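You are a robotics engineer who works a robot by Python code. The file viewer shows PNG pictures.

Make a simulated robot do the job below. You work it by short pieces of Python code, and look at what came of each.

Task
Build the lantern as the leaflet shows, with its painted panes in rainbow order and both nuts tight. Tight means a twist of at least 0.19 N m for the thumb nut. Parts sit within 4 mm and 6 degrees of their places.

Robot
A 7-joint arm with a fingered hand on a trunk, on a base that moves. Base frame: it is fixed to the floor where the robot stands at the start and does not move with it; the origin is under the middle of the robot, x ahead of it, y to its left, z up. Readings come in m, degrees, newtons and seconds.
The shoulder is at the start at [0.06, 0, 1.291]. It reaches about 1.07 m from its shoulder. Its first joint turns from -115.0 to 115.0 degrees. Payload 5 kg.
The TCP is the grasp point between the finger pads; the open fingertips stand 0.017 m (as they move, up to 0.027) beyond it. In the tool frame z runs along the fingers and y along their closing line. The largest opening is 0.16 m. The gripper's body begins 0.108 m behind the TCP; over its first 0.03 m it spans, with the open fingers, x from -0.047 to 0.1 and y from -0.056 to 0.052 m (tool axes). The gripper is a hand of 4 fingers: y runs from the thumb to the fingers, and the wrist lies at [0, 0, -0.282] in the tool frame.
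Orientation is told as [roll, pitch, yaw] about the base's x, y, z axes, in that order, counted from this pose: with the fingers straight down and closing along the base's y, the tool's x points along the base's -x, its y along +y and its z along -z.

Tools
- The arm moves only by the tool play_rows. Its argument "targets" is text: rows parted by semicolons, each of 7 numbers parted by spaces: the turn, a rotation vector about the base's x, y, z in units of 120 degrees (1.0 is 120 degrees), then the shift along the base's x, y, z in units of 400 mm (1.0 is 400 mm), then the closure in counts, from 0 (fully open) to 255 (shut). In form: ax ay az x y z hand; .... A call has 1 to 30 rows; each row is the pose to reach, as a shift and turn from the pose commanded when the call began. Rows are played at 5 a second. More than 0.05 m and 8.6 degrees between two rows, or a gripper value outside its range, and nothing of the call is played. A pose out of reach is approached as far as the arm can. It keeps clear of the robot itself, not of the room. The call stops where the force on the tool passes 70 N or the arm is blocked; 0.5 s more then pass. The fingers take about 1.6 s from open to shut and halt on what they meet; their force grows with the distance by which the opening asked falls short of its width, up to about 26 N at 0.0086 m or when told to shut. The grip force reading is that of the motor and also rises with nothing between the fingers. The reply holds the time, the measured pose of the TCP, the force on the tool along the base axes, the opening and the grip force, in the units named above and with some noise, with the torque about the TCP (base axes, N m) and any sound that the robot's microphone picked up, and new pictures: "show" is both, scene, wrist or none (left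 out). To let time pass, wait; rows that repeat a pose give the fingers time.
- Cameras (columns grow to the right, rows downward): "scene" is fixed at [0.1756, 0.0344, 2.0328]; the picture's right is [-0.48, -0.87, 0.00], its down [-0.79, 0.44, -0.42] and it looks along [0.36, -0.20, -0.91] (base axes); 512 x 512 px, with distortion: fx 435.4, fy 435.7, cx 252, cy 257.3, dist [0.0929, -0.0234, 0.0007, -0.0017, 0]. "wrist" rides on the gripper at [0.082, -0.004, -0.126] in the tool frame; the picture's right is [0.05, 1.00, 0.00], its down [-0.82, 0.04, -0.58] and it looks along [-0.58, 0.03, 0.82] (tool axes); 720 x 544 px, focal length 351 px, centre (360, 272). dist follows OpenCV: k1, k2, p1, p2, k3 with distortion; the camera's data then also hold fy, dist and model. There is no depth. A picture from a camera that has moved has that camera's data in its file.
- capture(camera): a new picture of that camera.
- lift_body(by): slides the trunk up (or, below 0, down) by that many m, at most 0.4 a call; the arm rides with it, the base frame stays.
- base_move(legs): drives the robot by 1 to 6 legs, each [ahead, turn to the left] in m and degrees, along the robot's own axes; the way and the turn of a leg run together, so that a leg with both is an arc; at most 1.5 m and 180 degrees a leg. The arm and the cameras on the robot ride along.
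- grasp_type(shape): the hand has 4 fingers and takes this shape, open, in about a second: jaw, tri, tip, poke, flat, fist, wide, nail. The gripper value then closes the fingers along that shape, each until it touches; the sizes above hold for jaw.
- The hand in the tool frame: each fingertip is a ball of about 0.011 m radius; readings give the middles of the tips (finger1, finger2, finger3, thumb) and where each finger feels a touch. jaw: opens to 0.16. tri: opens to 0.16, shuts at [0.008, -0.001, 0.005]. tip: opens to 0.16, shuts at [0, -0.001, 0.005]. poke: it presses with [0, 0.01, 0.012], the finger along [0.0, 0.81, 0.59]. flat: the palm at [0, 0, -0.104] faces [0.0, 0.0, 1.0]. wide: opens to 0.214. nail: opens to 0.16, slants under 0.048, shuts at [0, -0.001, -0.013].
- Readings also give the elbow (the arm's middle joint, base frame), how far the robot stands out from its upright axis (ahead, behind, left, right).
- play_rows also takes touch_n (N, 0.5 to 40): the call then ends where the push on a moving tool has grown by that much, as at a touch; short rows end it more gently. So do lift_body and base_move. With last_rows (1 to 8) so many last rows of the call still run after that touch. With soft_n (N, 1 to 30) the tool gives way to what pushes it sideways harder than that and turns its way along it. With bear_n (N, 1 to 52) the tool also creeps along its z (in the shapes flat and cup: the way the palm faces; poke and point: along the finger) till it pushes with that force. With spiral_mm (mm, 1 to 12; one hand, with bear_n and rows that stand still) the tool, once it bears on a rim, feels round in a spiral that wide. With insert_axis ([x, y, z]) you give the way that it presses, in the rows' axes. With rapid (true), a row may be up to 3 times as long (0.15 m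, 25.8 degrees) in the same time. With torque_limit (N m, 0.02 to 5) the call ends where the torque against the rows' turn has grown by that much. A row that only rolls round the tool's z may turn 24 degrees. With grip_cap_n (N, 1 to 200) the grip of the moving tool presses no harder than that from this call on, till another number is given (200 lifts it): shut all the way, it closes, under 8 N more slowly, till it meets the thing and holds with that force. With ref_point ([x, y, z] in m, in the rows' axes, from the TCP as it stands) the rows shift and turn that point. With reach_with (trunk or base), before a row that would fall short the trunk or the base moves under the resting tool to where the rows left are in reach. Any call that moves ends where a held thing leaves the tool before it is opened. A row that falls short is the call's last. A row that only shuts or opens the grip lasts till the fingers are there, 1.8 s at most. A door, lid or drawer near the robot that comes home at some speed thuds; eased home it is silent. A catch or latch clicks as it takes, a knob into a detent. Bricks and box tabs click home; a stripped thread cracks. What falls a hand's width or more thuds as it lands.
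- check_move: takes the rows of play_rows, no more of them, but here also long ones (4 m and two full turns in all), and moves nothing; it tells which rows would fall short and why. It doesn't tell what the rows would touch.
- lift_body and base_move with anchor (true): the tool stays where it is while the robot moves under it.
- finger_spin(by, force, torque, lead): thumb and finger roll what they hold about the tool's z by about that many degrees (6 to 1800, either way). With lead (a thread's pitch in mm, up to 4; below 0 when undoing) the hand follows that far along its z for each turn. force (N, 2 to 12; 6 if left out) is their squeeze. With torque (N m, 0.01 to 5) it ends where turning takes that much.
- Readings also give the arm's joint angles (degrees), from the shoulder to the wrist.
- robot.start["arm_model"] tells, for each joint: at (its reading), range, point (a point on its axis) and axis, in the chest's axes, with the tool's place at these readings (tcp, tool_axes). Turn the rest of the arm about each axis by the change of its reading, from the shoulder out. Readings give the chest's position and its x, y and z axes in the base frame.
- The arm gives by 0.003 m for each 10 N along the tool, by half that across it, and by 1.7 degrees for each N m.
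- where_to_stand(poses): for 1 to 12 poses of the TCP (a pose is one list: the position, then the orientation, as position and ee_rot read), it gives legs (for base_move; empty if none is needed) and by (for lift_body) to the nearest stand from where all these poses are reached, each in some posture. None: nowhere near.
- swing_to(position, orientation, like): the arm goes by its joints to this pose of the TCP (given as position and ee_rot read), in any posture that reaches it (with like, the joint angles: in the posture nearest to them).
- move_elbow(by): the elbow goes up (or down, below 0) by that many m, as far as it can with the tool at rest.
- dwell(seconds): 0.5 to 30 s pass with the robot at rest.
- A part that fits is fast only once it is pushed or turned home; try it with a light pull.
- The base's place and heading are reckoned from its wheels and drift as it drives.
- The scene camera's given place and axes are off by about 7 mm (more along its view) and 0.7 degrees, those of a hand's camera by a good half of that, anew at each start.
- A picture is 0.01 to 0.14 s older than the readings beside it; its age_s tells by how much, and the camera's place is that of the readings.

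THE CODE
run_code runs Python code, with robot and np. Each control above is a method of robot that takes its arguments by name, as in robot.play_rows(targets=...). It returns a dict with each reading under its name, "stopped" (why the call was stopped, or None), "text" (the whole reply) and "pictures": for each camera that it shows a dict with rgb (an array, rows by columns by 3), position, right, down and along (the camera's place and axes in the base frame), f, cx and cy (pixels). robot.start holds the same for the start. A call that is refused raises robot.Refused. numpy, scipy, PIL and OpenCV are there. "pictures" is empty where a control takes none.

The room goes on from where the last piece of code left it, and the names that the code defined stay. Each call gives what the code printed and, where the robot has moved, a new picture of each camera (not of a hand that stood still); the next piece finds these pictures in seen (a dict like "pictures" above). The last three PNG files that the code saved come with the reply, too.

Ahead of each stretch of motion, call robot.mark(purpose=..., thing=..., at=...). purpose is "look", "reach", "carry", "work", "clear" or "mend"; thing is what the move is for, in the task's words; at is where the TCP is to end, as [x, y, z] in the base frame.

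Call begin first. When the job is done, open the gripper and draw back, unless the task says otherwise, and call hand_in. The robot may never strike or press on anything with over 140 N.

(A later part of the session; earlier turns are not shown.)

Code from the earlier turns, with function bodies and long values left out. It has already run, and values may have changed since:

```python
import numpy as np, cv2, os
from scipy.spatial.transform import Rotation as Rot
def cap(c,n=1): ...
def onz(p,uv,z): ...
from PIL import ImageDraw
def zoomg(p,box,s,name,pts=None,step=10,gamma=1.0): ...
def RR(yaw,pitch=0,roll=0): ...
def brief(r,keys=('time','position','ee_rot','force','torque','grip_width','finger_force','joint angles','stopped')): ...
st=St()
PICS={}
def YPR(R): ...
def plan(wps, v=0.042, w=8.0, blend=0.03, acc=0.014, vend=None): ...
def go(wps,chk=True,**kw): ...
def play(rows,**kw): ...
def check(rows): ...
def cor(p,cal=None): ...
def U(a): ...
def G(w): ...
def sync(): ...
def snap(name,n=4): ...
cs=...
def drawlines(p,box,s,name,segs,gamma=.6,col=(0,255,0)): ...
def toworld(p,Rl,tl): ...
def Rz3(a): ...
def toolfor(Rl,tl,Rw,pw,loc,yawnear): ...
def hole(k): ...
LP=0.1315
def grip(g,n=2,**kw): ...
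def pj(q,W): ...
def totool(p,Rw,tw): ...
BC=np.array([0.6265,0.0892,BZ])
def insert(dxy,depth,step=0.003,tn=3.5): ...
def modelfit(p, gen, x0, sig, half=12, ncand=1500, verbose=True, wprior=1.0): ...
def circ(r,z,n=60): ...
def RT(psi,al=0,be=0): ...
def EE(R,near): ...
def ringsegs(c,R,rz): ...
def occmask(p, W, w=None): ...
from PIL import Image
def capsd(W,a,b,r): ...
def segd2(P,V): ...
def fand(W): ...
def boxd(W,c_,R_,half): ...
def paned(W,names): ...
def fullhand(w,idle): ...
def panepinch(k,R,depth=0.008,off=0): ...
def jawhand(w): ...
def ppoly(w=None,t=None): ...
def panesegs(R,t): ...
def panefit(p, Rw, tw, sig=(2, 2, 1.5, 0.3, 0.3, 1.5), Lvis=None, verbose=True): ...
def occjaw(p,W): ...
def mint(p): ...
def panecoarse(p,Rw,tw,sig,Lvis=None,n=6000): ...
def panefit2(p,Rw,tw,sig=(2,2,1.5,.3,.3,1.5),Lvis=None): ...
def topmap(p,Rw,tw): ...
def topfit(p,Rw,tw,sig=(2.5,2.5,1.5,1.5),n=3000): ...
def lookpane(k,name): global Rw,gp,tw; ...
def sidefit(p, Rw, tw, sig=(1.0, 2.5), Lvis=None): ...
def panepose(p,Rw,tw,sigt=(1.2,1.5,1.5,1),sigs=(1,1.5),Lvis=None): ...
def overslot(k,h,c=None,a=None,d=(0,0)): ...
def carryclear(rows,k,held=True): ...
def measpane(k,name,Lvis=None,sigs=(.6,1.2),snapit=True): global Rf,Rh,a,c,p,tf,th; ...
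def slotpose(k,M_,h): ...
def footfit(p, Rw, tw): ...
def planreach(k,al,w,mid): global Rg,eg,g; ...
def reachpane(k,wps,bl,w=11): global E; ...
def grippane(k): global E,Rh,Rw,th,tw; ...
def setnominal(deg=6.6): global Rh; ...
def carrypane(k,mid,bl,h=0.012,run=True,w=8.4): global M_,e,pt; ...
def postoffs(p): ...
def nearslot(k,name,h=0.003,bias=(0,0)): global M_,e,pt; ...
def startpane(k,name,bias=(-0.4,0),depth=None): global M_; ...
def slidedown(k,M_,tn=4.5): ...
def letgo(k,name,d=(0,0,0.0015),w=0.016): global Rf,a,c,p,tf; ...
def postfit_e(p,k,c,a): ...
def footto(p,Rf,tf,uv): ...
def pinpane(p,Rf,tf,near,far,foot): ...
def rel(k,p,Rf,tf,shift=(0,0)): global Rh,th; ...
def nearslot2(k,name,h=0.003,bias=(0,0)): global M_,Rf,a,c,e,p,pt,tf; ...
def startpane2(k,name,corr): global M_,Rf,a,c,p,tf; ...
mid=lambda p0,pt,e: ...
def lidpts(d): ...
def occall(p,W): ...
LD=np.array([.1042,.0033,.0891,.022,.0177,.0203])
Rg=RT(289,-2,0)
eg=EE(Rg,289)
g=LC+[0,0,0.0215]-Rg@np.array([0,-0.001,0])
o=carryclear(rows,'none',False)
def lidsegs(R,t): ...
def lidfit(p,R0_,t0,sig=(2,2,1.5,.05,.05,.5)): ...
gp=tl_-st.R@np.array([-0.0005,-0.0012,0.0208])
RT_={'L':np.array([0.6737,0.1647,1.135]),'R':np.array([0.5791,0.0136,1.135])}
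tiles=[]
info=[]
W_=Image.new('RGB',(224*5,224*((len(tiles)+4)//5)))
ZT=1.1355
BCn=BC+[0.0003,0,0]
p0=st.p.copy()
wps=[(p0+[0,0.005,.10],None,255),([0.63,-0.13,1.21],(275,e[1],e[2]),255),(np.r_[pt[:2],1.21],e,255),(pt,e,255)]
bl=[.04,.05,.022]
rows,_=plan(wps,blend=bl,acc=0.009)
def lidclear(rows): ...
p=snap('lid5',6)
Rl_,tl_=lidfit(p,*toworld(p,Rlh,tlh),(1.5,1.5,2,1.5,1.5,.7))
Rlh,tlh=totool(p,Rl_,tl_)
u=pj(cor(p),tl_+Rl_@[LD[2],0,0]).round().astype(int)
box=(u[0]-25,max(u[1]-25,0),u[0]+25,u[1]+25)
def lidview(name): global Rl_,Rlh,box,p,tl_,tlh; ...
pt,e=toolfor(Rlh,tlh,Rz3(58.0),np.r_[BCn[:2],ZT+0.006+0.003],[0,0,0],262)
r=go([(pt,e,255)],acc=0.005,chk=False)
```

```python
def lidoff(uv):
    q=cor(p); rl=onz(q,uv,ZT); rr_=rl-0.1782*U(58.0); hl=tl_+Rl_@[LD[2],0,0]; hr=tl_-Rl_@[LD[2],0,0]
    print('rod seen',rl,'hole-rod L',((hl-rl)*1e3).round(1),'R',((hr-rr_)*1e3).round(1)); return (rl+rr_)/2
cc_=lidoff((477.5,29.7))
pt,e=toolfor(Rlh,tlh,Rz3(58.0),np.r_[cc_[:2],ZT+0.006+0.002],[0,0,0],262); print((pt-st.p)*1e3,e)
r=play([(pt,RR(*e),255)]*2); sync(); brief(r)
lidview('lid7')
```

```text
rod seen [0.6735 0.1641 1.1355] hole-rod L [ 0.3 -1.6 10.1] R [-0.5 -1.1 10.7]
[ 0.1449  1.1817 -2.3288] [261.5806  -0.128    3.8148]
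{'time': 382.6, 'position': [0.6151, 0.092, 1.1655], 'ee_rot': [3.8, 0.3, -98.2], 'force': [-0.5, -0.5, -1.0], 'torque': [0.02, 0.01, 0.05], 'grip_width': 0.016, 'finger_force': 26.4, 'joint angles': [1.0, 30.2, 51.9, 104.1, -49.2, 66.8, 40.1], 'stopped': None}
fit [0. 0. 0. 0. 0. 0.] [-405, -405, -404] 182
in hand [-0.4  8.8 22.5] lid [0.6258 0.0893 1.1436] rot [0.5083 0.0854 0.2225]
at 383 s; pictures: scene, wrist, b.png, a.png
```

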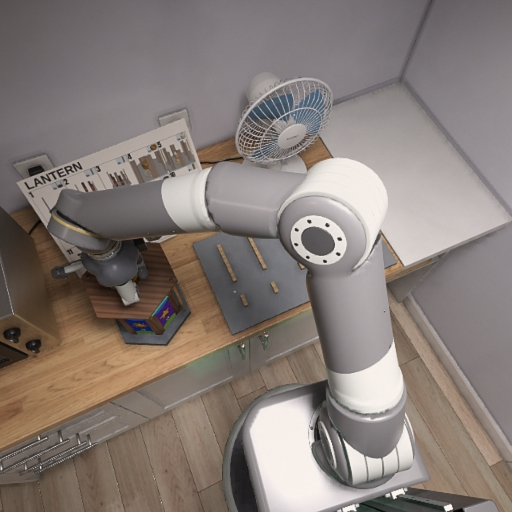

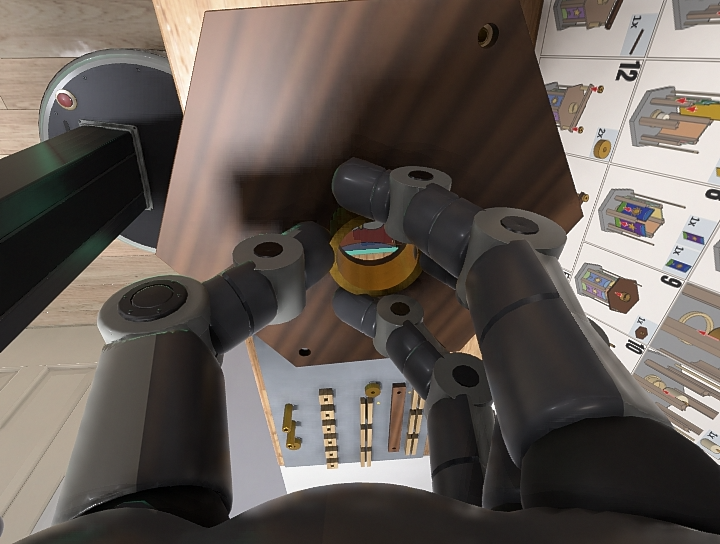

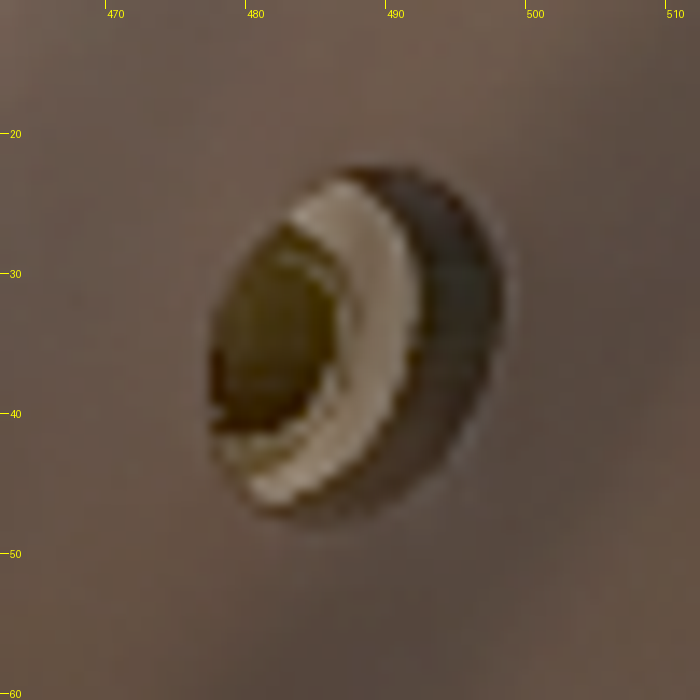

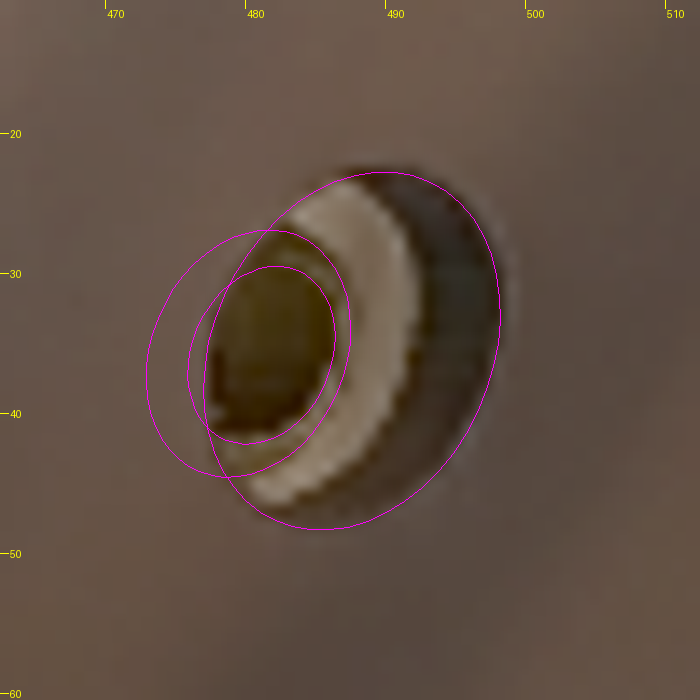

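```python
cc_=lidoff((481.2,35.4))
r=insert((cc_-tl_)*0.8,0.016,step=0.002,tn=3); print(r['torque'],r.get('touch'))
lidview('lid8'); zoomg(p,(270,320,340,380),10,'a.png',gamma=.6)
```

```text
rod seen [0.6735 0.1649 1.1355] hole-rod L [-0.8  0.1  8.7] R [-0.2 -0.2  7.5]
moved [  2.4  -0.8 -15.4] [-0.8, 1.4, -0.4] 25.6 None None
[-0.06, 0.05, -0.05] [[0.0193, 0.0049, 0.0022], [-0.0003, 0.0291, 0.0058], [-0.0207, 0.0072, 0.0025], [0.0004, -0.0107, 0.0034]]
fit [-0.21 -0.1  -0.22 -0.57  0.13 -0.2 ] [-379, -379, -379] 179
in hand [-0.6  8.8 22.7] lid [0.6282 0.0882 1.1279] rot [-0.0199 -0.2901  0.0188]
at 385 s; pictures: scene, wrist, b.png, a.png
```

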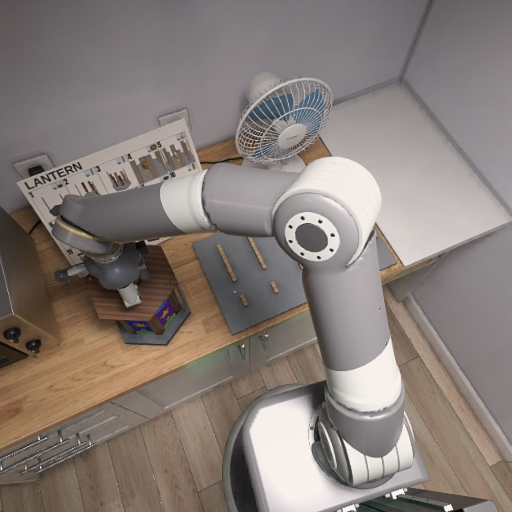

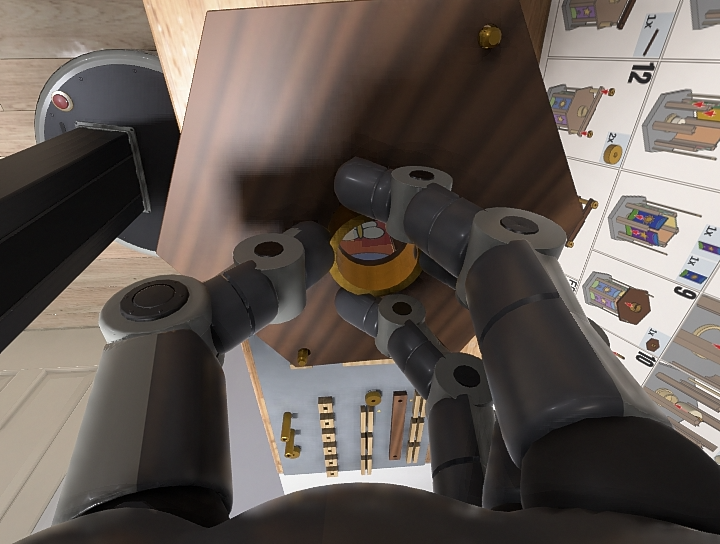

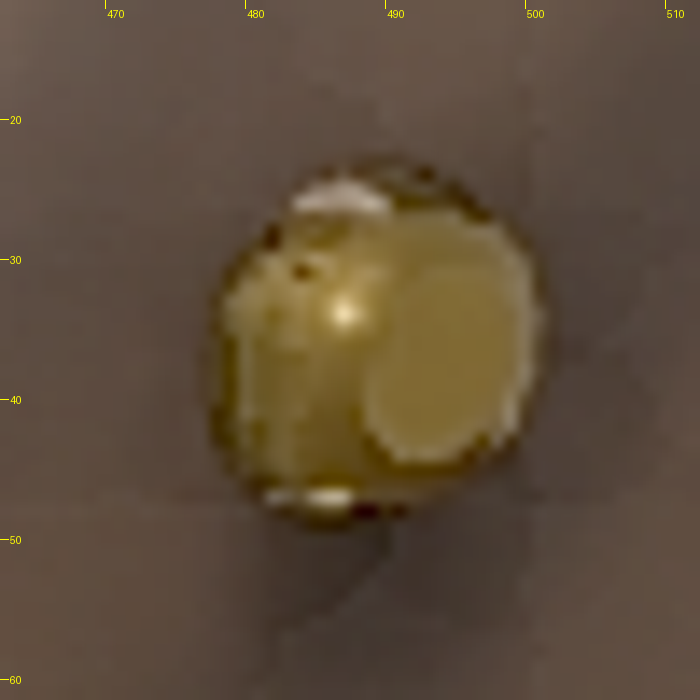

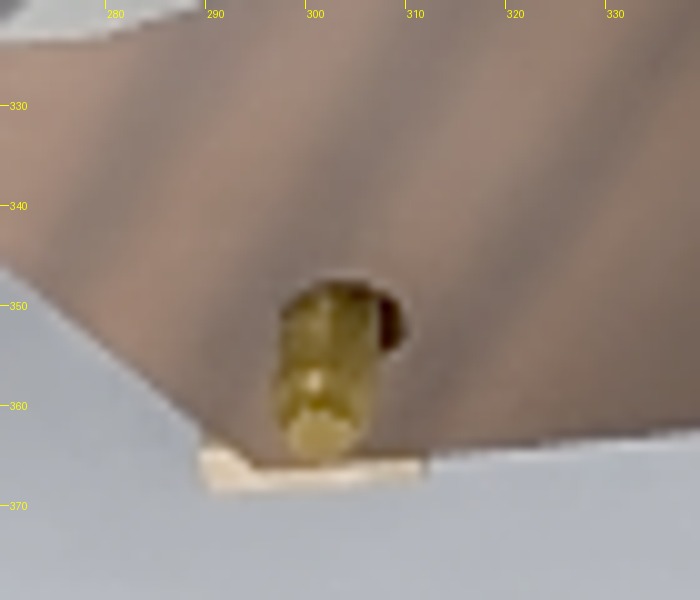

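```python
tg=st.p+[-0.0008,0.0004,-(tl_[2]-1.0637)-0.0015]
r=go([(tg+[0,0,.008],EE(st.R,st.yaw),255),(tg,None,255)],acc=0.005,v=0.01,blend=0.001,touch_n=6,chk=False); sync(); brief(r); print(r.get('touch'),(st.p-tg)*1e3)
p=snap('lid9',6); Rl_,tl_=lidfit(p,*toworld(p,Rlh,tlh),(1,1,1.5,1,1,.5)); print(totool(p,Rl_,tl_)[1]*1e3,tl_,Rot.from_matrix(Rl_@Rz3(-58)).as_rotvec(degrees=True))
```

```text
STOPPED stopped in row 8: the force on the tool changed by as much as was asked; the commanded pose now lies on the row's line, as far along as the tool got
{'time': 388.1, 'position': [0.6172, 0.0924, 1.088], 'ee_rot': [3.6, 0.4, -98.3], 'force': [-1.3, -1.2, -0.8], 'torque': [0.03, 0.02, 0.0], 'grip_width': 0.0149, 'finger_force': 25.8, 'joint angles': [-2.8, 36.7, 47.0, 107.2, -53.5, 57.5, 48.6], 'stopped': "stopped in row 8: the force on the tool changed by as much as was asked; the commanded pose now lies on the row's line, as far along as the tool got"}
[[0.0198, 0.0053, 0.002], [-0.0001, 0.0296, 0.0058], [-0.0205, 0.0077, 0.0019], [0.0001, -0.0107, 0.0041]] [ 0.3459 -1.1602  1.8856]
fit [ 0.04 -0.15  0.08 -0.13  0.11  0.17] [-365, -365, -365] 180
[-0.6418  8.9221 22.6585] [0.6279 0.0874 1.0642] [-0.21   -0.3956  0.1452]
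at 388 s; pictures: scene, wrist
```

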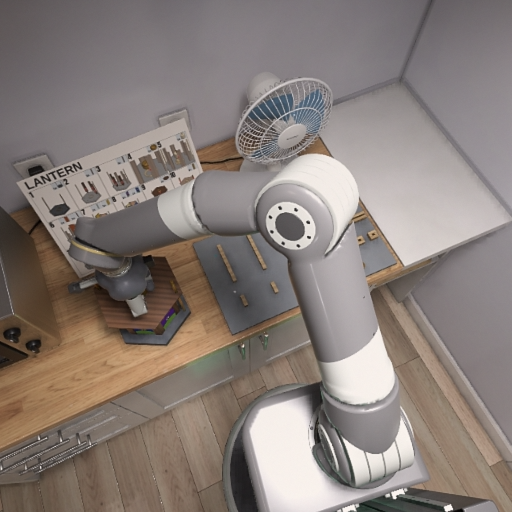

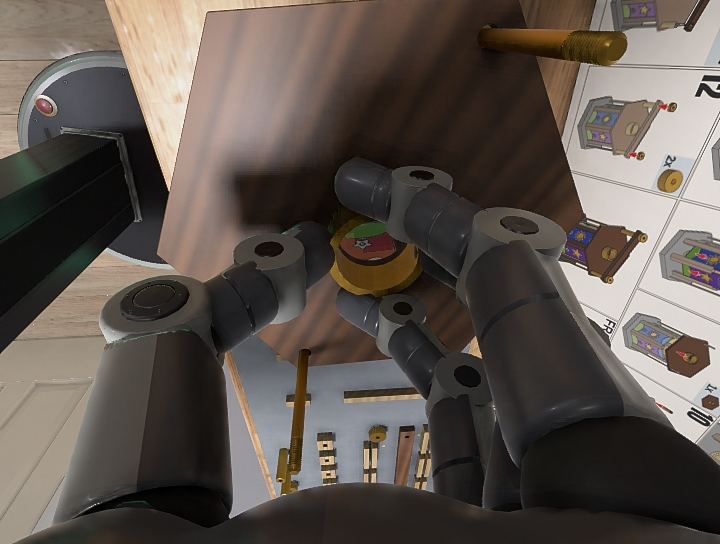

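```python
robot.mark(purpose='clear',thing='lid',at=list(st.p+[0,0,.002]))
r=play([(st.p+[0,0,.001],st.R,G(.07))]*3); sync(); print(r['grip_width'],r.get('touch'),r['fingertips'])
p=snap('lid10',5); Rl_,tl_=lidfit(p,Rl_,tl_,(1,1,1.5,.7,.7,.5)); print(tl_,Rot.from_matrix(Rl_@Rz3(-58)).as_rotvec(degrees=True))
Image.fromarray(p['rgb']).save('a.png')
assert not r.get('touch')
SP=[np.array([0.471,-0.3556,0.964]),np.array([0.4665,-0.4052,0.964])]
Rg=RT(265,-4,0); eg=EE(Rg,265); g=SP[0]-[0,0,0.009]-Rg@np.array([0,-0.001,0.005])
wps=[(st.p+[0,0,.085],None,G(.07)),([0.58,-0.04,1.19],eg,G(.07)),(g+[0.01,0.04,.12],eg,G(.07)),(g+[0,0,.065],eg,G(.07))]; bl=[.03,.06,.04]
rows,_=plan(wps,blend=bl,acc=0.010); o=carryclear(rows,'none',False); assert o[:,3].min()>12
robot.mark(purpose='reach',thing='spacer sleeve',at=list(g))
r=go(wps,blend=bl,acc=0.010); r=robot.grasp_type(shape='tip'); st.last=r; st.g=0; sync(); brief(r)
p=snap('sp0',6)
```

```text
0.0706 [None, None, None, [-0.0049, -0.054, 0.0171]] [[0.0303, 0.045, 0.0061], [-0.0001, 0.0472, 0.0057], [-0.0296, 0.0459, 0.0058], [-0.0005, -0.0474, 0.0039]]
fit [-0.    0.98  1.66  0.32  0.1  -0.03] [-450, -450, -450] 225
[0.627  0.0879 1.0658] [-0.1235 -0.0689  0.1107]
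Traceback (most recent call last):
  File "code205", line 5, in <module>
    assert not r.get('touch')
           ^^^^^^^^^^^^^^^^^^
AssertionError
at 390 s; pictures: scene, wrist, a.png
```

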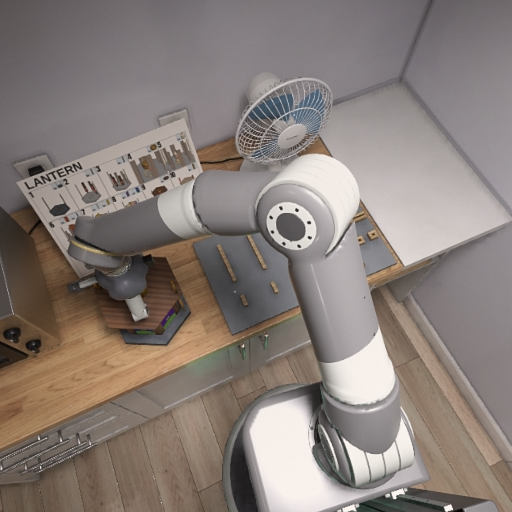

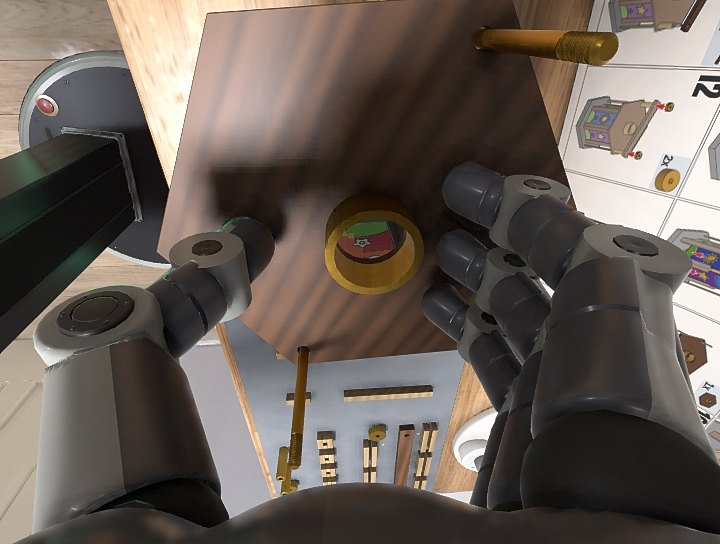

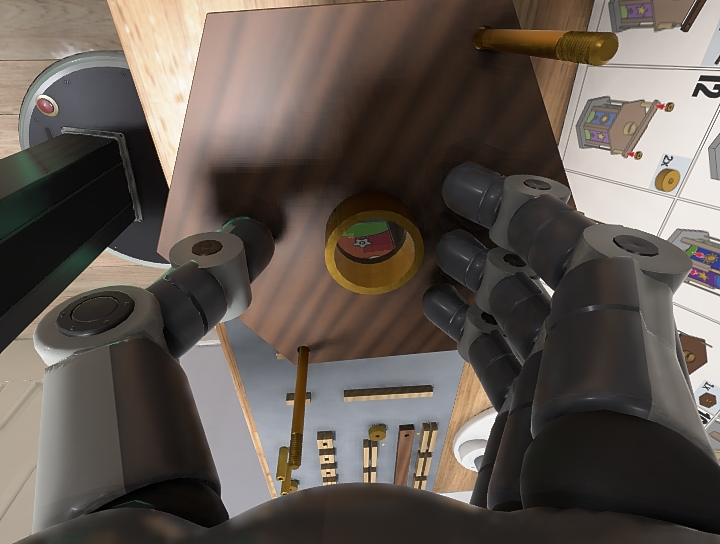

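```python
SP=[np.array([0.471,-0.3556,0.964]),np.array([0.4665,-0.4052,0.964])]
Rg=RT(265,-4,0); eg=EE(Rg,265); g=SP[0]-[0,0,0.009]-Rg@np.array([0,-0.001,0.005])
wps=[(st.p+[0,0,.09],None,G(.07)),([0.58,-0.04,1.19],eg,G(.07)),(g+[0.01,0.04,.12],eg,G(.07)),(g+[0,0,.06],eg,G(.07))]; bl=[.03,.06,.04]
rows,_=plan(wps,blend=bl,acc=0.010); o=carryclear(rows,'none',False); assert o[:,3].min()>12
robot.mark(purpose='reach',thing='spacer sleeve',at=list(g))
r=go(wps,blend=bl,acc=0.010); r=robot.grasp_type(shape='tip'); st.last=r; st.g=0; sync(); brief(r)
p=snap('sp0',6)
```

```text
fan    [99, 99, 99, 99, 99, 99, 99, 99, 99, 99, 99, 99, 99, 99, 99, 99, 99, 99]
panes  [99, 99, 99, 99, 99, 99, 99, 99, 99, 99, 99, 99, 99, 99, 99, 99, 99, 99]
posts  [17, 28, 49, 78, 99, 99, 99, 99, 99, 99, 99, 99, 99, 99, 99, 99, 99, 99]
rods   [38, 38, 38, 45, 43, 39, 48, 60, 76, 99, 99, 99, 99, 99, 99, 99, 99, 99]
{'time': 394.9, 'position': [0.4699, -0.3542, 1.018], 'ee_rot': [4.3, 0.0, -95.2], 'force': [-0.1, -0.4, 0.8], 'torque': [-0.02, -0.03, -0.01], 'grip_width': 0.1596, 'finger_force': 0.1, 'joint angles': [54.5, 27.0, 37.2, 133.1, -42.2, 28.8, -4.6], 'stopped': None}
at 395 s; pictures: scene, wrist
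```

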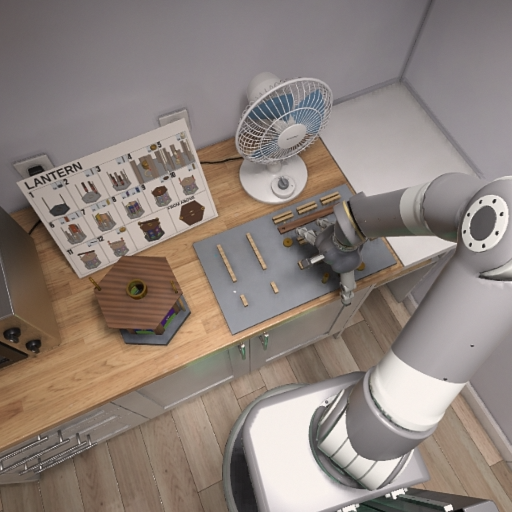

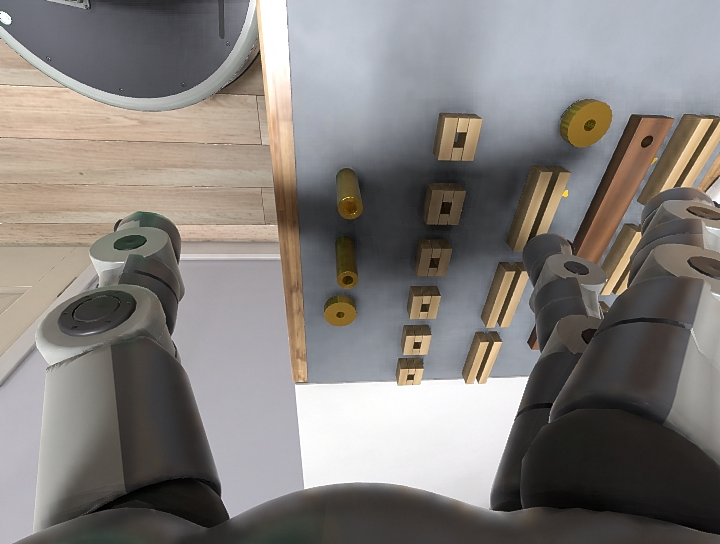

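```python
def tubepts(v,ro,ri,h,side=True):
    L=[circ(ro,0,36),circ(ri,0,24)]; b=circ(ro,-h,36); k=(b[0][:,:2]@v[:2])>ro*ro*1.0; L.append((b[0][k],b[1][k]))
    if side:
        d=np.hypot(*v[:2]); a0=np.arctan2(v[1],v[0]); da=np.arccos(ro/d)
        for s in(-1,1):
            n_=max(int(h/.002),3); L.append((np.c_[np.full(n_,ro*np.cos(a0+s*da)),np.full(n_,ro*np.sin(a0+s*da)),np.linspace(-.001,-h+.001,n_)],np.tile([0,0,1.],(n_,1))))
    return np.vstack([l[0] for l in L]),np.vstack([l[1] for l in L])
segs=[]
for nm,i in (('sp0',0),('sp0',1),('can0',0),('can1',0),('can1',1),('pre3b',0)):
    pp=PICS[nm]; q=cor(pp); v=q['position']-SP[i]; P0,T0=tubepts(v,.0068,.0038,.046); inner=np.abs(np.hypot(*P0[:,:2].T)-.0038)<1e-5
    def gen(x):
        P=P0.copy(); P[~inner,:2]*=1+x[3]/6.8; P[inner,:2]*=1+x[4]/3.8; P[:,2]=(P[:,2]+.046)*(1+x[2]/46)-.046
        return P+SP[i]+np.r_[x[:2],0]*1e-3,T0
    print(nm,i,end=' '); x=modelfit(pp,gen,np.zeros(5),(2,2,2,.6,.6),half=12,ncand=2000)
    if nm=='sp0': segs.append(gen(x)[0])
drawlines(p,(310,155,390,335),5.5,'a.png',segs,col=(255,0,255))
```

```text
sp0 0 fit [ 1.15 -0.18 -0.79  0.18 -0.43] [-217, -217, -217] 123
sp0 1 fit [ 1.13 -0.67 -0.91  0.03 -0.43] [-235, -235, -235] 123
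can0 0 fit [-0.01 -0.62  0.48  0.12  0.05] [-249, -249, -249] 123
can1 0 fit [ 1.04  1.01  1.75 -0.47 -0.11] [-268, -268, -268] 121
can1 1 fit [ 1.02  1.65  2.99 -0.66 -0.11] [-290, -290, -290] 120
pre3b 0 fit [ 1.07  0.13  0.83 -0.4  -0.09] [-278, -278, -278] 122
at 395 s; pictures: a.png
```

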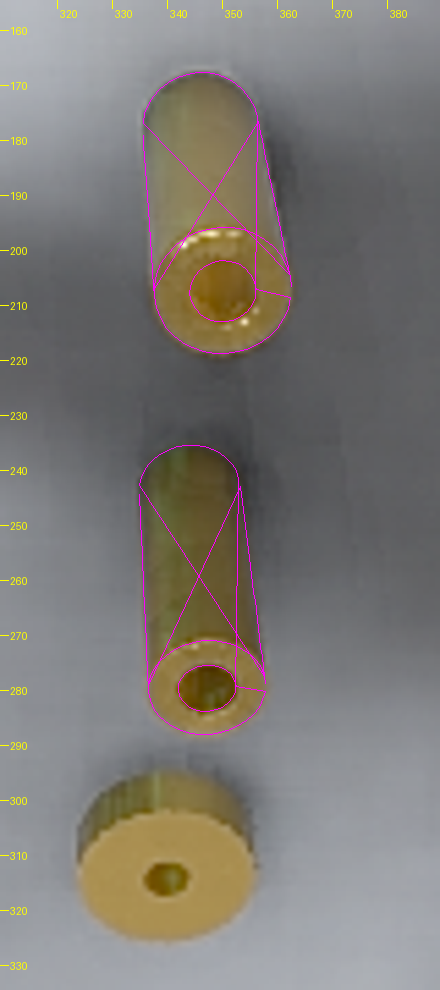

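```python
SRO,SRI,SH=.007,.0036,.0452
SP=[np.array([0.4721,-0.3558,0.9632]),np.array([0.4676,-0.4059,0.9632])]
def tubefit(p,c0,R0_=np.eye(3),sig=(2,2,1,.01,.01),dims=None,side=True):
    ro,ri,h=dims or (SRO,SRI,SH); q=cor(p); P,T=tubepts(R0_.T@(q['position']-c0),ro,ri,h,side); k=~occmask(p,P@R0_.T+c0); P,T=P[k],T[k]
    def gen(x): R=Rot.from_rotvec(np.radians([x[3],x[4],0])).as_matrix()@R0_; return P@R.T+c0+x[:3]*1e-3,T@R.T
    x=modelfit(p,gen,np.zeros(5),sig,half=14,ncand=2000); return c0+x[:3]*1e-3,Rot.from_rotvec(np.radians([x[3],x[4],0])).as_matrix()@R0_
def tubesegs(c_,R_,dims=None):
    ro,ri,h=dims or (SRO,SRI,SH); return ringsegs(c_,R_,[(ro,0),(ri,0),(ro,-h)])
def looksp(i,name):
    global p,cs,gp
    p=snap(name,5); cs,_=tubefit(p,SP[i]); gp=cs-[0,0,0.009]-st.R@np.array([0,-0.001,0.005]); print(cs,'hand-target tool',(st.R.T@(st.p-gp)*1e3).round(1))
    drawlines(p,(290,160,420,310),6,'a.png',tubesegs(cs,np.eye(3)),col=(255,0,255))
g=SP[0]-[0,0,0.009]-Rg@np.array([0,-0.001,0.005])
r=go([(g+[0,0,.03],eg,G(.045)),(g,eg,G(.03))],blend=[.015],acc=0.010); sync(); brief(r); print(r.get('touch'),r['fingertips'])
looksp(0,'sp1')
```

```text
{'time': 397.6, 'position': [0.4716, -0.3567, 0.9586], 'ee_rot': [3.7, 0.2, -95.2], 'force': [-0.5, -1.1, 0.2], 'torque': [-0.02, -0.02, -0.02], 'grip_width': 0.0402, 'finger_force': 3.0, 'joint angles': [45.8, 35.1, 27.3, 131.4, -50.5, 21.7, 6.2], 'stopped': None}
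None [[0.0302, 0.1247, -0.0142], [-0.0009, 0.026, 0.0064], [-0.0299, 0.1212, -0.0114], [0.0005, -0.0381, 0.0045]]
fit [-1.5  -1.54 -0.11 -0.   -0.  ] [-195, -195, -195] 121
[ 0.4706 -0.3573  0.9631] hand-target tool [-0.4  0.6  0.8]
at 398 s; pictures: scene, wrist, a.png
```

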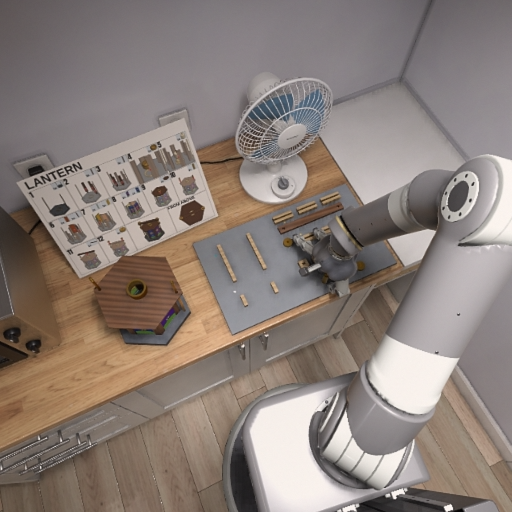

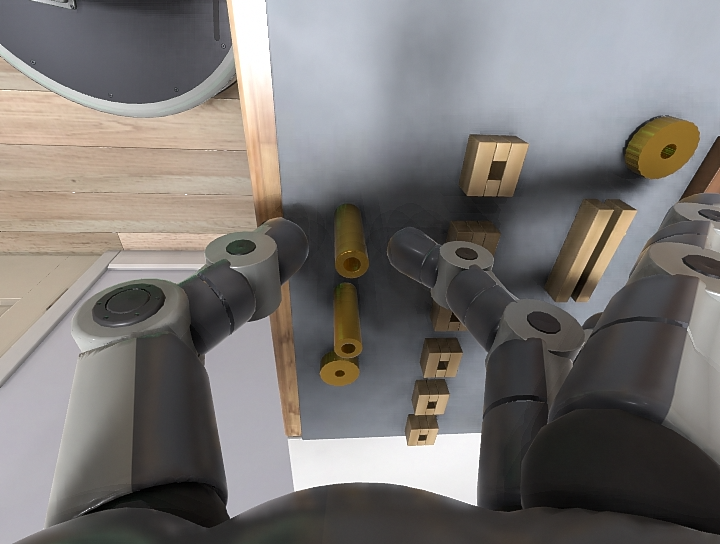

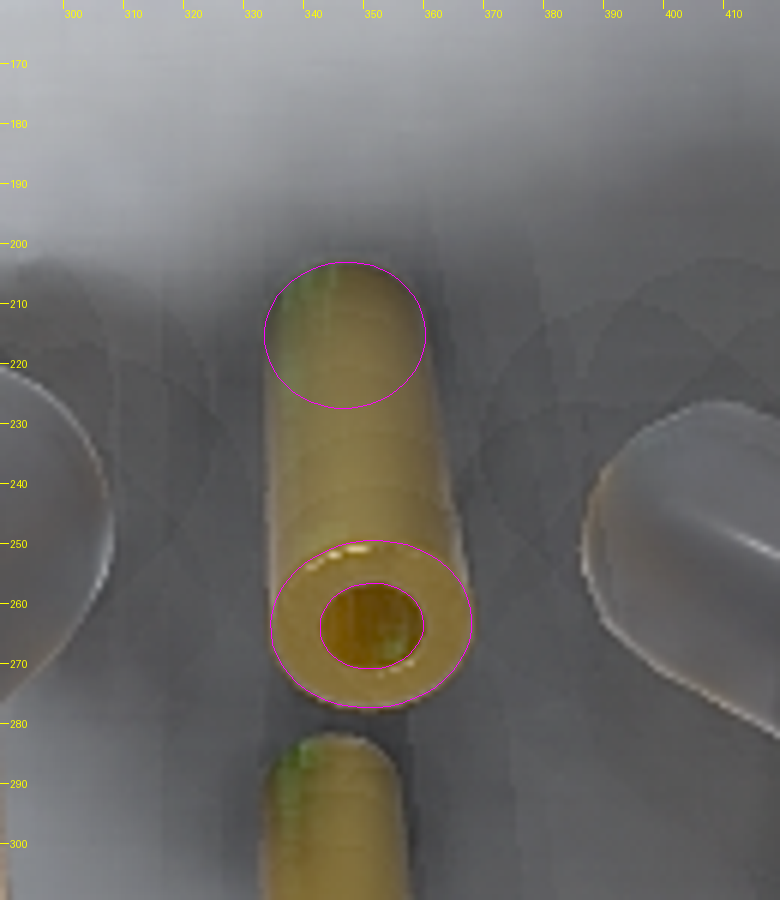

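```python
import time
looksp(0,'sp1b'); print(st.last['fingertips'],st.last['grip_width'],st.g)
Image.fromarray(p['rgb']).save('b.png')
s_=cap('scene',3); Image.fromarray(s_['rgb']).resize((1024,1024),Image.BICUBIC).save('c.png')
```

```text
fit [-1.51 -1.54 -0.11 -0.   -0.  ] [-196, -196, -196] 121
[ 0.4706 -0.3573  0.9631] hand-target tool [-0.4  0.6  0.8]
[[0.0302, 0.1247, -0.0142], [-0.0009, 0.026, 0.0064], [-0.0299, 0.1212, -0.0114], [0.0005, -0.0381, 0.0045]] 0.0402 207.1875
at 398 s; pictures: a.png, b.png, c.png
```

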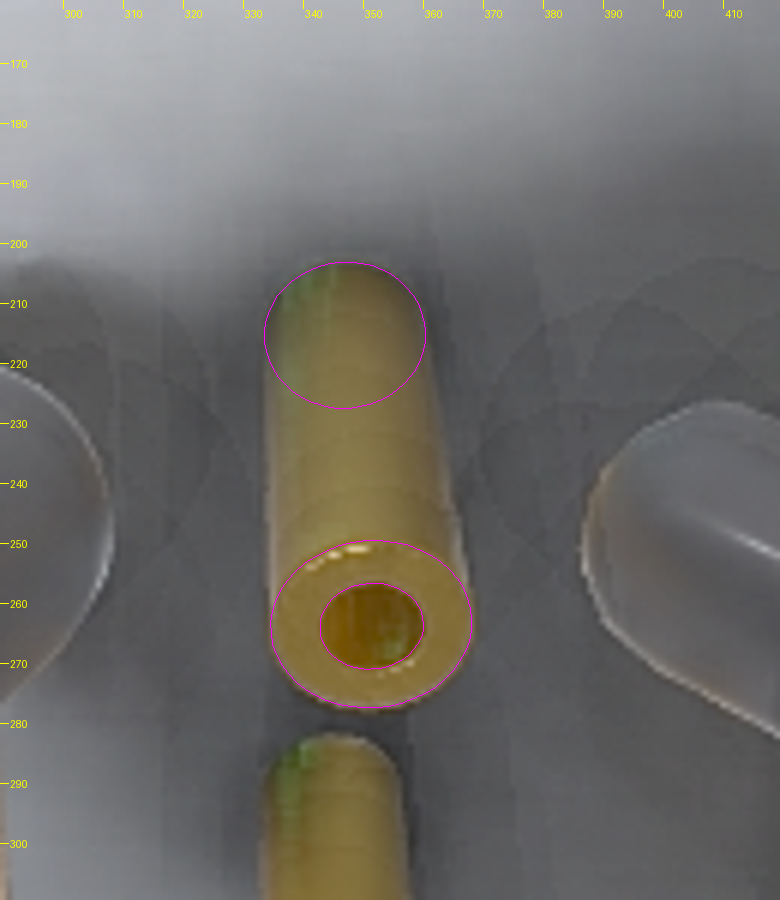

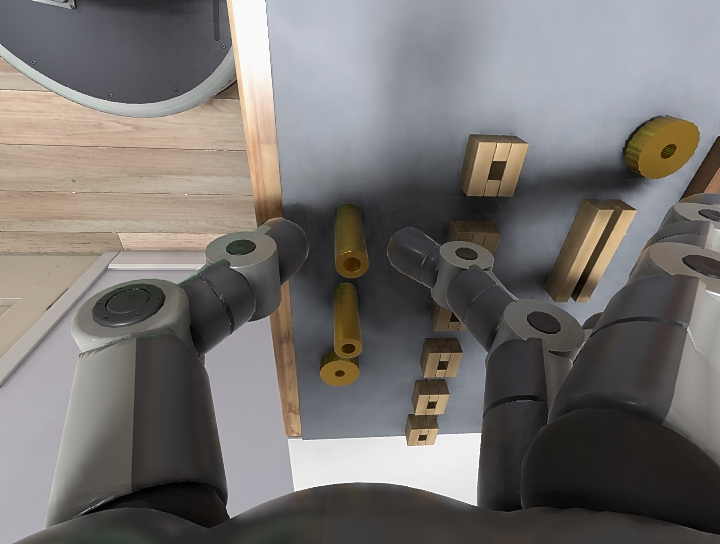

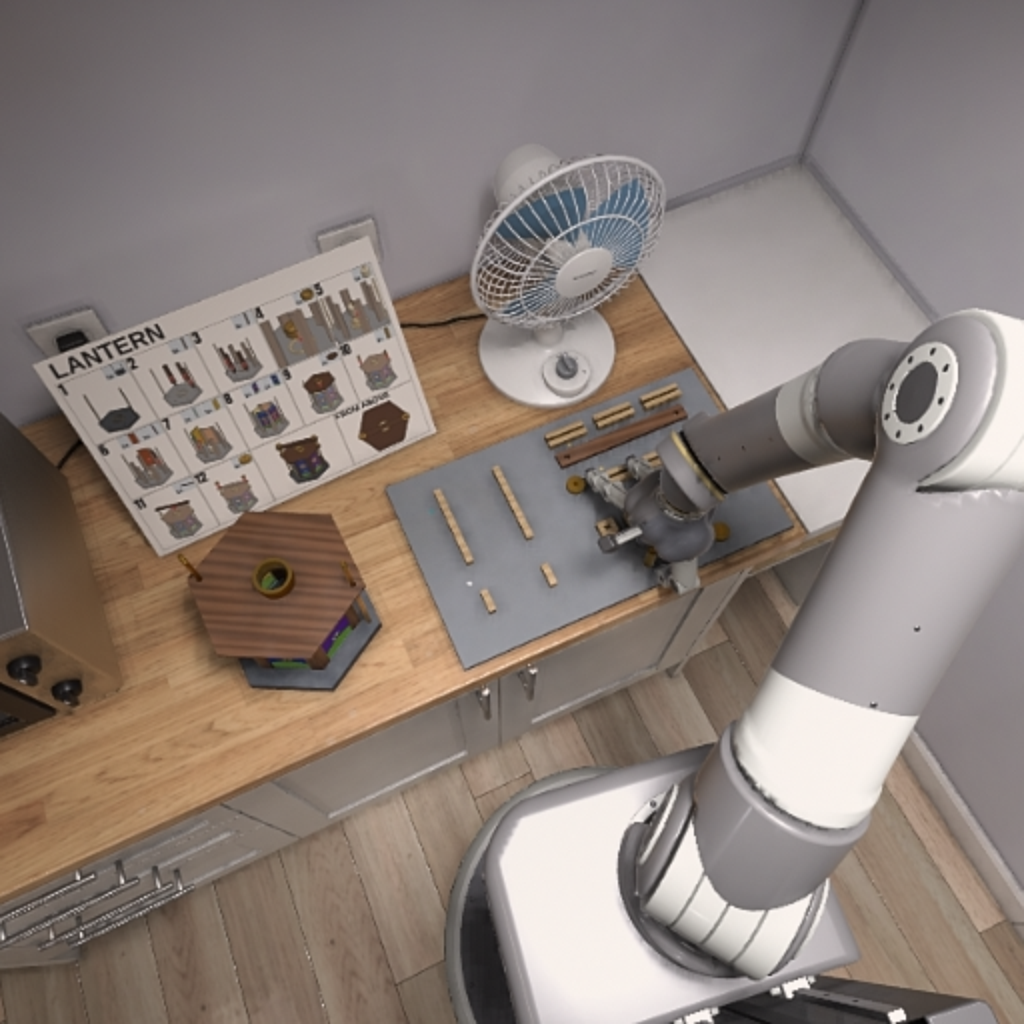

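```python
r=grip(255,2,grip_cap_n=7)
p=snap('sp1g',5); cs2,Rs2=tubefit(p,cs,sig=(3,3,1,3,3)); print(cs2,np.degrees(Rot.from_matrix(Rs2).as_rotvec()).round(1))
drawlines(p,(290,160,420,310),6,'a.png',tubesegs(cs2,Rs2),col=(255,0,255))
```

```text
t 399.9 w 0.0098 F 7.0 touch [None, [0.0023, 0.0044, 0.0054], None, [0.0022, -0.0101, 0.0042]] tips [[0.0296, 0.1068, -0.0009], [0.0, 0.0118, 0.0058], [-0.0301, 0.1084, -0.0023], [-0.0001, -0.0201, 0.004]] force [0.9, -0.5, -0.3] None
fit [-1.91  0.6  -0.43 -1.79 -2.34] [-177, -177, -169] 102
[ 0.4687 -0.3567  0.9627] [-1.8 -2.3  0. ]
at 400 s; pictures: scene, wrist, a.png
```

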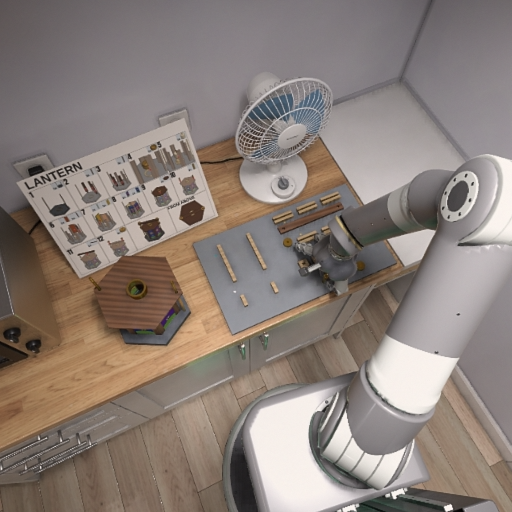

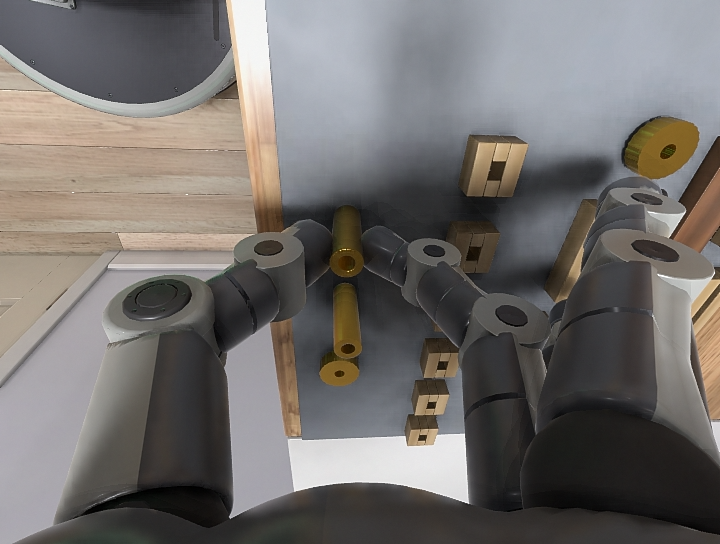

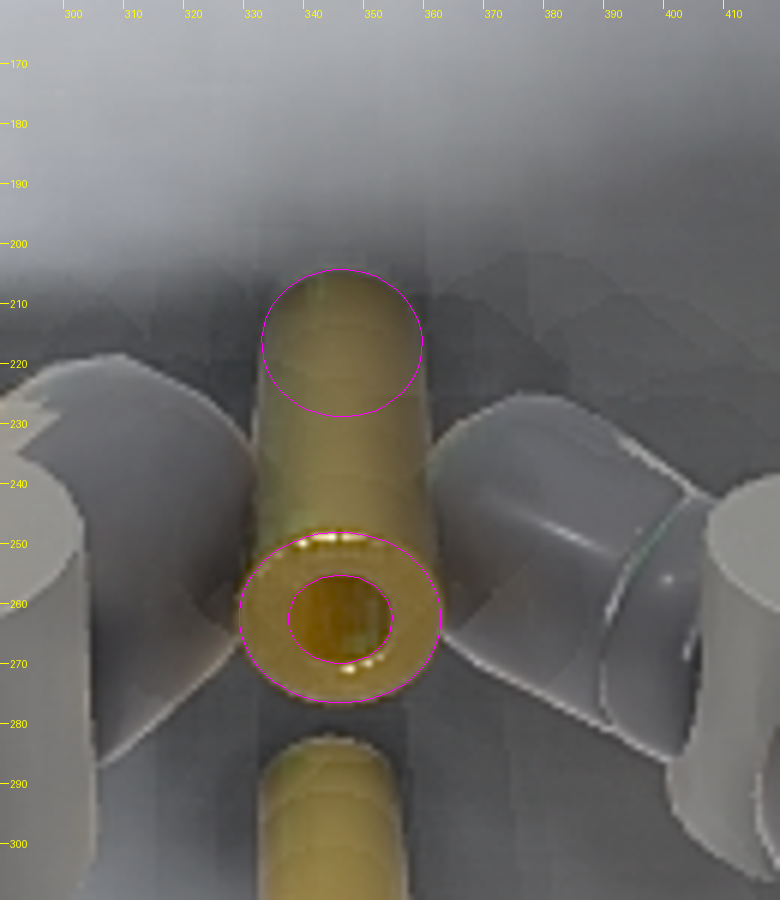

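```python
Rl,tl=totool(p,Rs2,cs2); print(tl*1e3)
time.sleep(1.5)
p=snap('sp1h',5); cs3,Rs3=tubefit(p,cs2,Rs2,sig=(3,3,1,3,3)); print(totool(p,Rs3,cs3)[1]*1e3,np.degrees(Rot.from_matrix(Rs3).as_rotvec()).round(1))
print(st.last['text'])
```

```text
[ 0.822  -3.1215 -4.5741]
fit [ 0.03  0.51  0.67 -0.46  0.06] [-188, -188, -188] 99
[ 1.3366 -3.0914 -5.2457] [-2.3 -2.3  0. ]
time: 399.9
position: [0.4718, -0.3568, 0.9586]
ee_rot: [3.8, 0.2, -95.2]
force: [0.9, -0.5, -0.3]
mean force: [0.33, -0.13, -0.16]
torque: [-0.05, -0.05, 0.01]
grip_width: 0.0098
finger_force: 7.0
shape: tip
fingertips: [[0.0296, 0.1068, -0.0009], [0.0, 0.0118, 0.0058], [-0.0301, 0.1084, -0.0023], [-0.0001, -0.0201, 0.004]]
touch: [-, [0.0023, 0.0044, 0.0054], -, [0.0022, -0.0101, 0.0042]]
joint angles: [45.8, 35.0, 27.3, 131.4, -50.5, 21.6, 6.2]
elbow: [0.2756, -0.3435, 1.5916]
joints allow a turn about the tool's z of: [280.0, -190.0]
trunk travel left (down, up): [-0.904, 0.086]
robot x, y, heading: [0.074, -0.1222, -13.4]
stands out: [0.57, 0.302, 0.345, 0.345]
chest position: [0.0731, -0.1238, 1.2943]
chest axes: [[0.973, -0.2307, -0.0002], [0.2307, 0.973, 0.0], [0.0001, -0.0001, 1.0]]
at 400 s; pictures: none, as the robot has not moved
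```

```python
A_=PICS['sp1g']['rgb'][240:285,322:370].astype(np.float32).mean(2); B_=PICS['sp1h']['rgb'][240:285,322:370].astype(np.float32).mean(2)
print(cv2.phaseCorrelate(A_,B_),np.abs(A_-B_).mean(),np.abs(A_-B_).max())
w_=np.eye(2,3,dtype=np.float32); print(cv2.findTransformECC(A_,B_,w_,cv2.MOTION_TRANSLATION)[1])
Rl,tl=totool(p,Rs3,(cs2+cs3)/2); print(Rl[:,2],tl*1e3)
# pose at rod L with the sleeve upright
def sppose(k,hgt,Rl,tl,yaw=265):
    Rt=RT(yaw,-4,0); ax=Rt@Rl[:,2]; rv=np.cross(ax,[0,0,1]); Rt=Rot.from_rotvec(rv/np.linalg.norm(rv)*np.arcsin(np.linalg.norm(rv))).as_matrix()@Rt
    e=YPR(Rt); e[0]=yaw+((e[0]-yaw+180)%360-180); pos=np.r_[RT_[k][:2],ZT+hgt+SH]-Rt@tl; return pos,e,Rt
for k in 'LR':
    pos,e,Rt=sppose(k,0.012,Rl,tl); print(k,pos,e)
    for dz in (0,-0.083):
        H=fullhand(10,(91,125)); W=H[:,:3]@Rt.T*1e-3+pos+[0,0,dz]; r_=H[:,3]*1e-3
        o='R' if k=='L' else 'L'
        print(dz,'lowest',(W[:,2]-r_).min(),'xmax',(W[:,0]+r_).max(),'other rod',(capsd(W,np.r_[RT_[o][:2],1.06],RT_[o],.007)-r_).min(),'chimney',(capsd(W,np.r_[BC[:2],1.05],np.r_[BC[:2],1.075],.022)-r_).min())
```

```text
((-0.003267541703060317, 0.5056342575035053), 0.9950511129917922) 0.82916665 2.6666718
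[[ 1.      0.      0.0001]
 [ 0.      1.     -0.0007]]
[ 0.0375  0.0214 -0.9991] [ 1.0793 -3.1065 -4.9099]
L [0.6768 0.1635 1.1878] [264.948    2.1473   1.2283]
0 lowest 1.1701749112720063 xmax 0.8141666297977571 other rod 0.15582681122892494 chimney 0.10182519331144149
-0.083 lowest 1.0871749112720064 xmax 0.8141666297977571 other rod 0.1311271429221296 chimney 0.05175102827625309
R [0.5822 0.0124 1.1878] [264.948    2.1473   1.2283]
0 lowest 1.1701749112720063 xmax 0.7195666297977571 other rod 0.12214700293106931 chimney 0.0982310293158549
-0.083 lowest 1.0871749112720064 xmax 0.7195666297977571 other rod 0.11218447088611136 chimney 0.04594724409363735
at 400 s; pictures: none, as the robot has not moved
```

```python
pos,e,Rt=sppose('L',0.012,Rl,tl)
wps=[(st.p+[0,0,0.05],None,None),((0.545,-0.12,1.205),e,None),(pos+[-0.004,-0.012,0.03],e,None),(pos,e,None)]
rows,_=plan(wps,blend=[0.04,0.1,0.025]); print(len(rows),check(rows))
for q_ in rows: 
    b_=q_[0]+q_[1]@(tl+Rl@[0,0,-SH]); print(b_.round(3),end=' ')
robot.mark(purpose='carry',thing='spacer sleeve',at=list(pos-[0,0,0.083]))
r=go(wps,blend=[0.04,0.1,0.025]); sync(); brief(r); print(r.get('touch'))
p=snap('sp1a',5); Rw,tw=toworld(p,Rl,tl); c4,R4=tubefit(p,tw,Rw,sig=(2,2,1,3,3)); print(c4,R4[:,2],c4+R4@[0,0,-SH])
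drawlines(p,(290,120,420,300),6,'a.png',tubesegs(c4,R4)+[np.array([RT_['L'],RT_['L']-[0,0,0.07]])],col=(255,0,255)); zoomg(p,(290,120,420,300),6,'b.png',gamma=.7)
```

```text
19 every row is in reach
fingertips at the last pose, as now bent (base frame): [[0.786, 0.186, 1.193], [0.689, 0.165, 1.184], [0.783, 0.126, 1.193], [0.656, 0.167, 1.185]]
[ 0.471 -0.358  0.929] [ 0.472 -0.355  0.953] [ 0.477 -0.336  0.986] [ 0.486 -0.305  1.012] [ 0.496 -0.274  1.037] [ 0.505 -0.243  1.063] [ 0.514 -0.212  1.088] [ 0.524 -0.181  1.113] [ 0.535 -0.148  1.135] [ 0.548 -0.112  1.151] [ 0.563 -0.076  1.162] [ 0.58  -0.039  1.168] [ 0.597 -0.001  1.17 ] [0.615 0.036 1.172] [0.632 0.073 1.174] [0.65  0.11  1.175] [0.666 0.144 1.174] [0.672 0.161 1.158] [0.674 0.165 1.147] {'time': 404.3, 'position': [0.6779, 0.1647, 1.1915], 'ee_rot': [1.4, 2.3, -95.0], 'force': [-0.3, 0.6, 0.0], 'torque': [0.01, -0.02, 0.04], 'grip_width': 0.008, 'finger_force': 7.5, 'joint angles': [-10.3, 41.0, 49.0, 82.6, -54.4, 80.6, 31.4], 'stopped': None}
[None, [0.0019, 0.0039, 0.0065], None, [0.0018, -0.01, 0.0053]]
fit [ 1.59 -0.28 -0.57  1.75  3.53] [-204, -204, -204] 100
[0.6766 0.1651 1.1958] [ 0.0581 -0.0308  0.9978] [0.6739 0.1665 1.1507]
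at 404 s; pictures: scene, wrist, a.png, b.png
```

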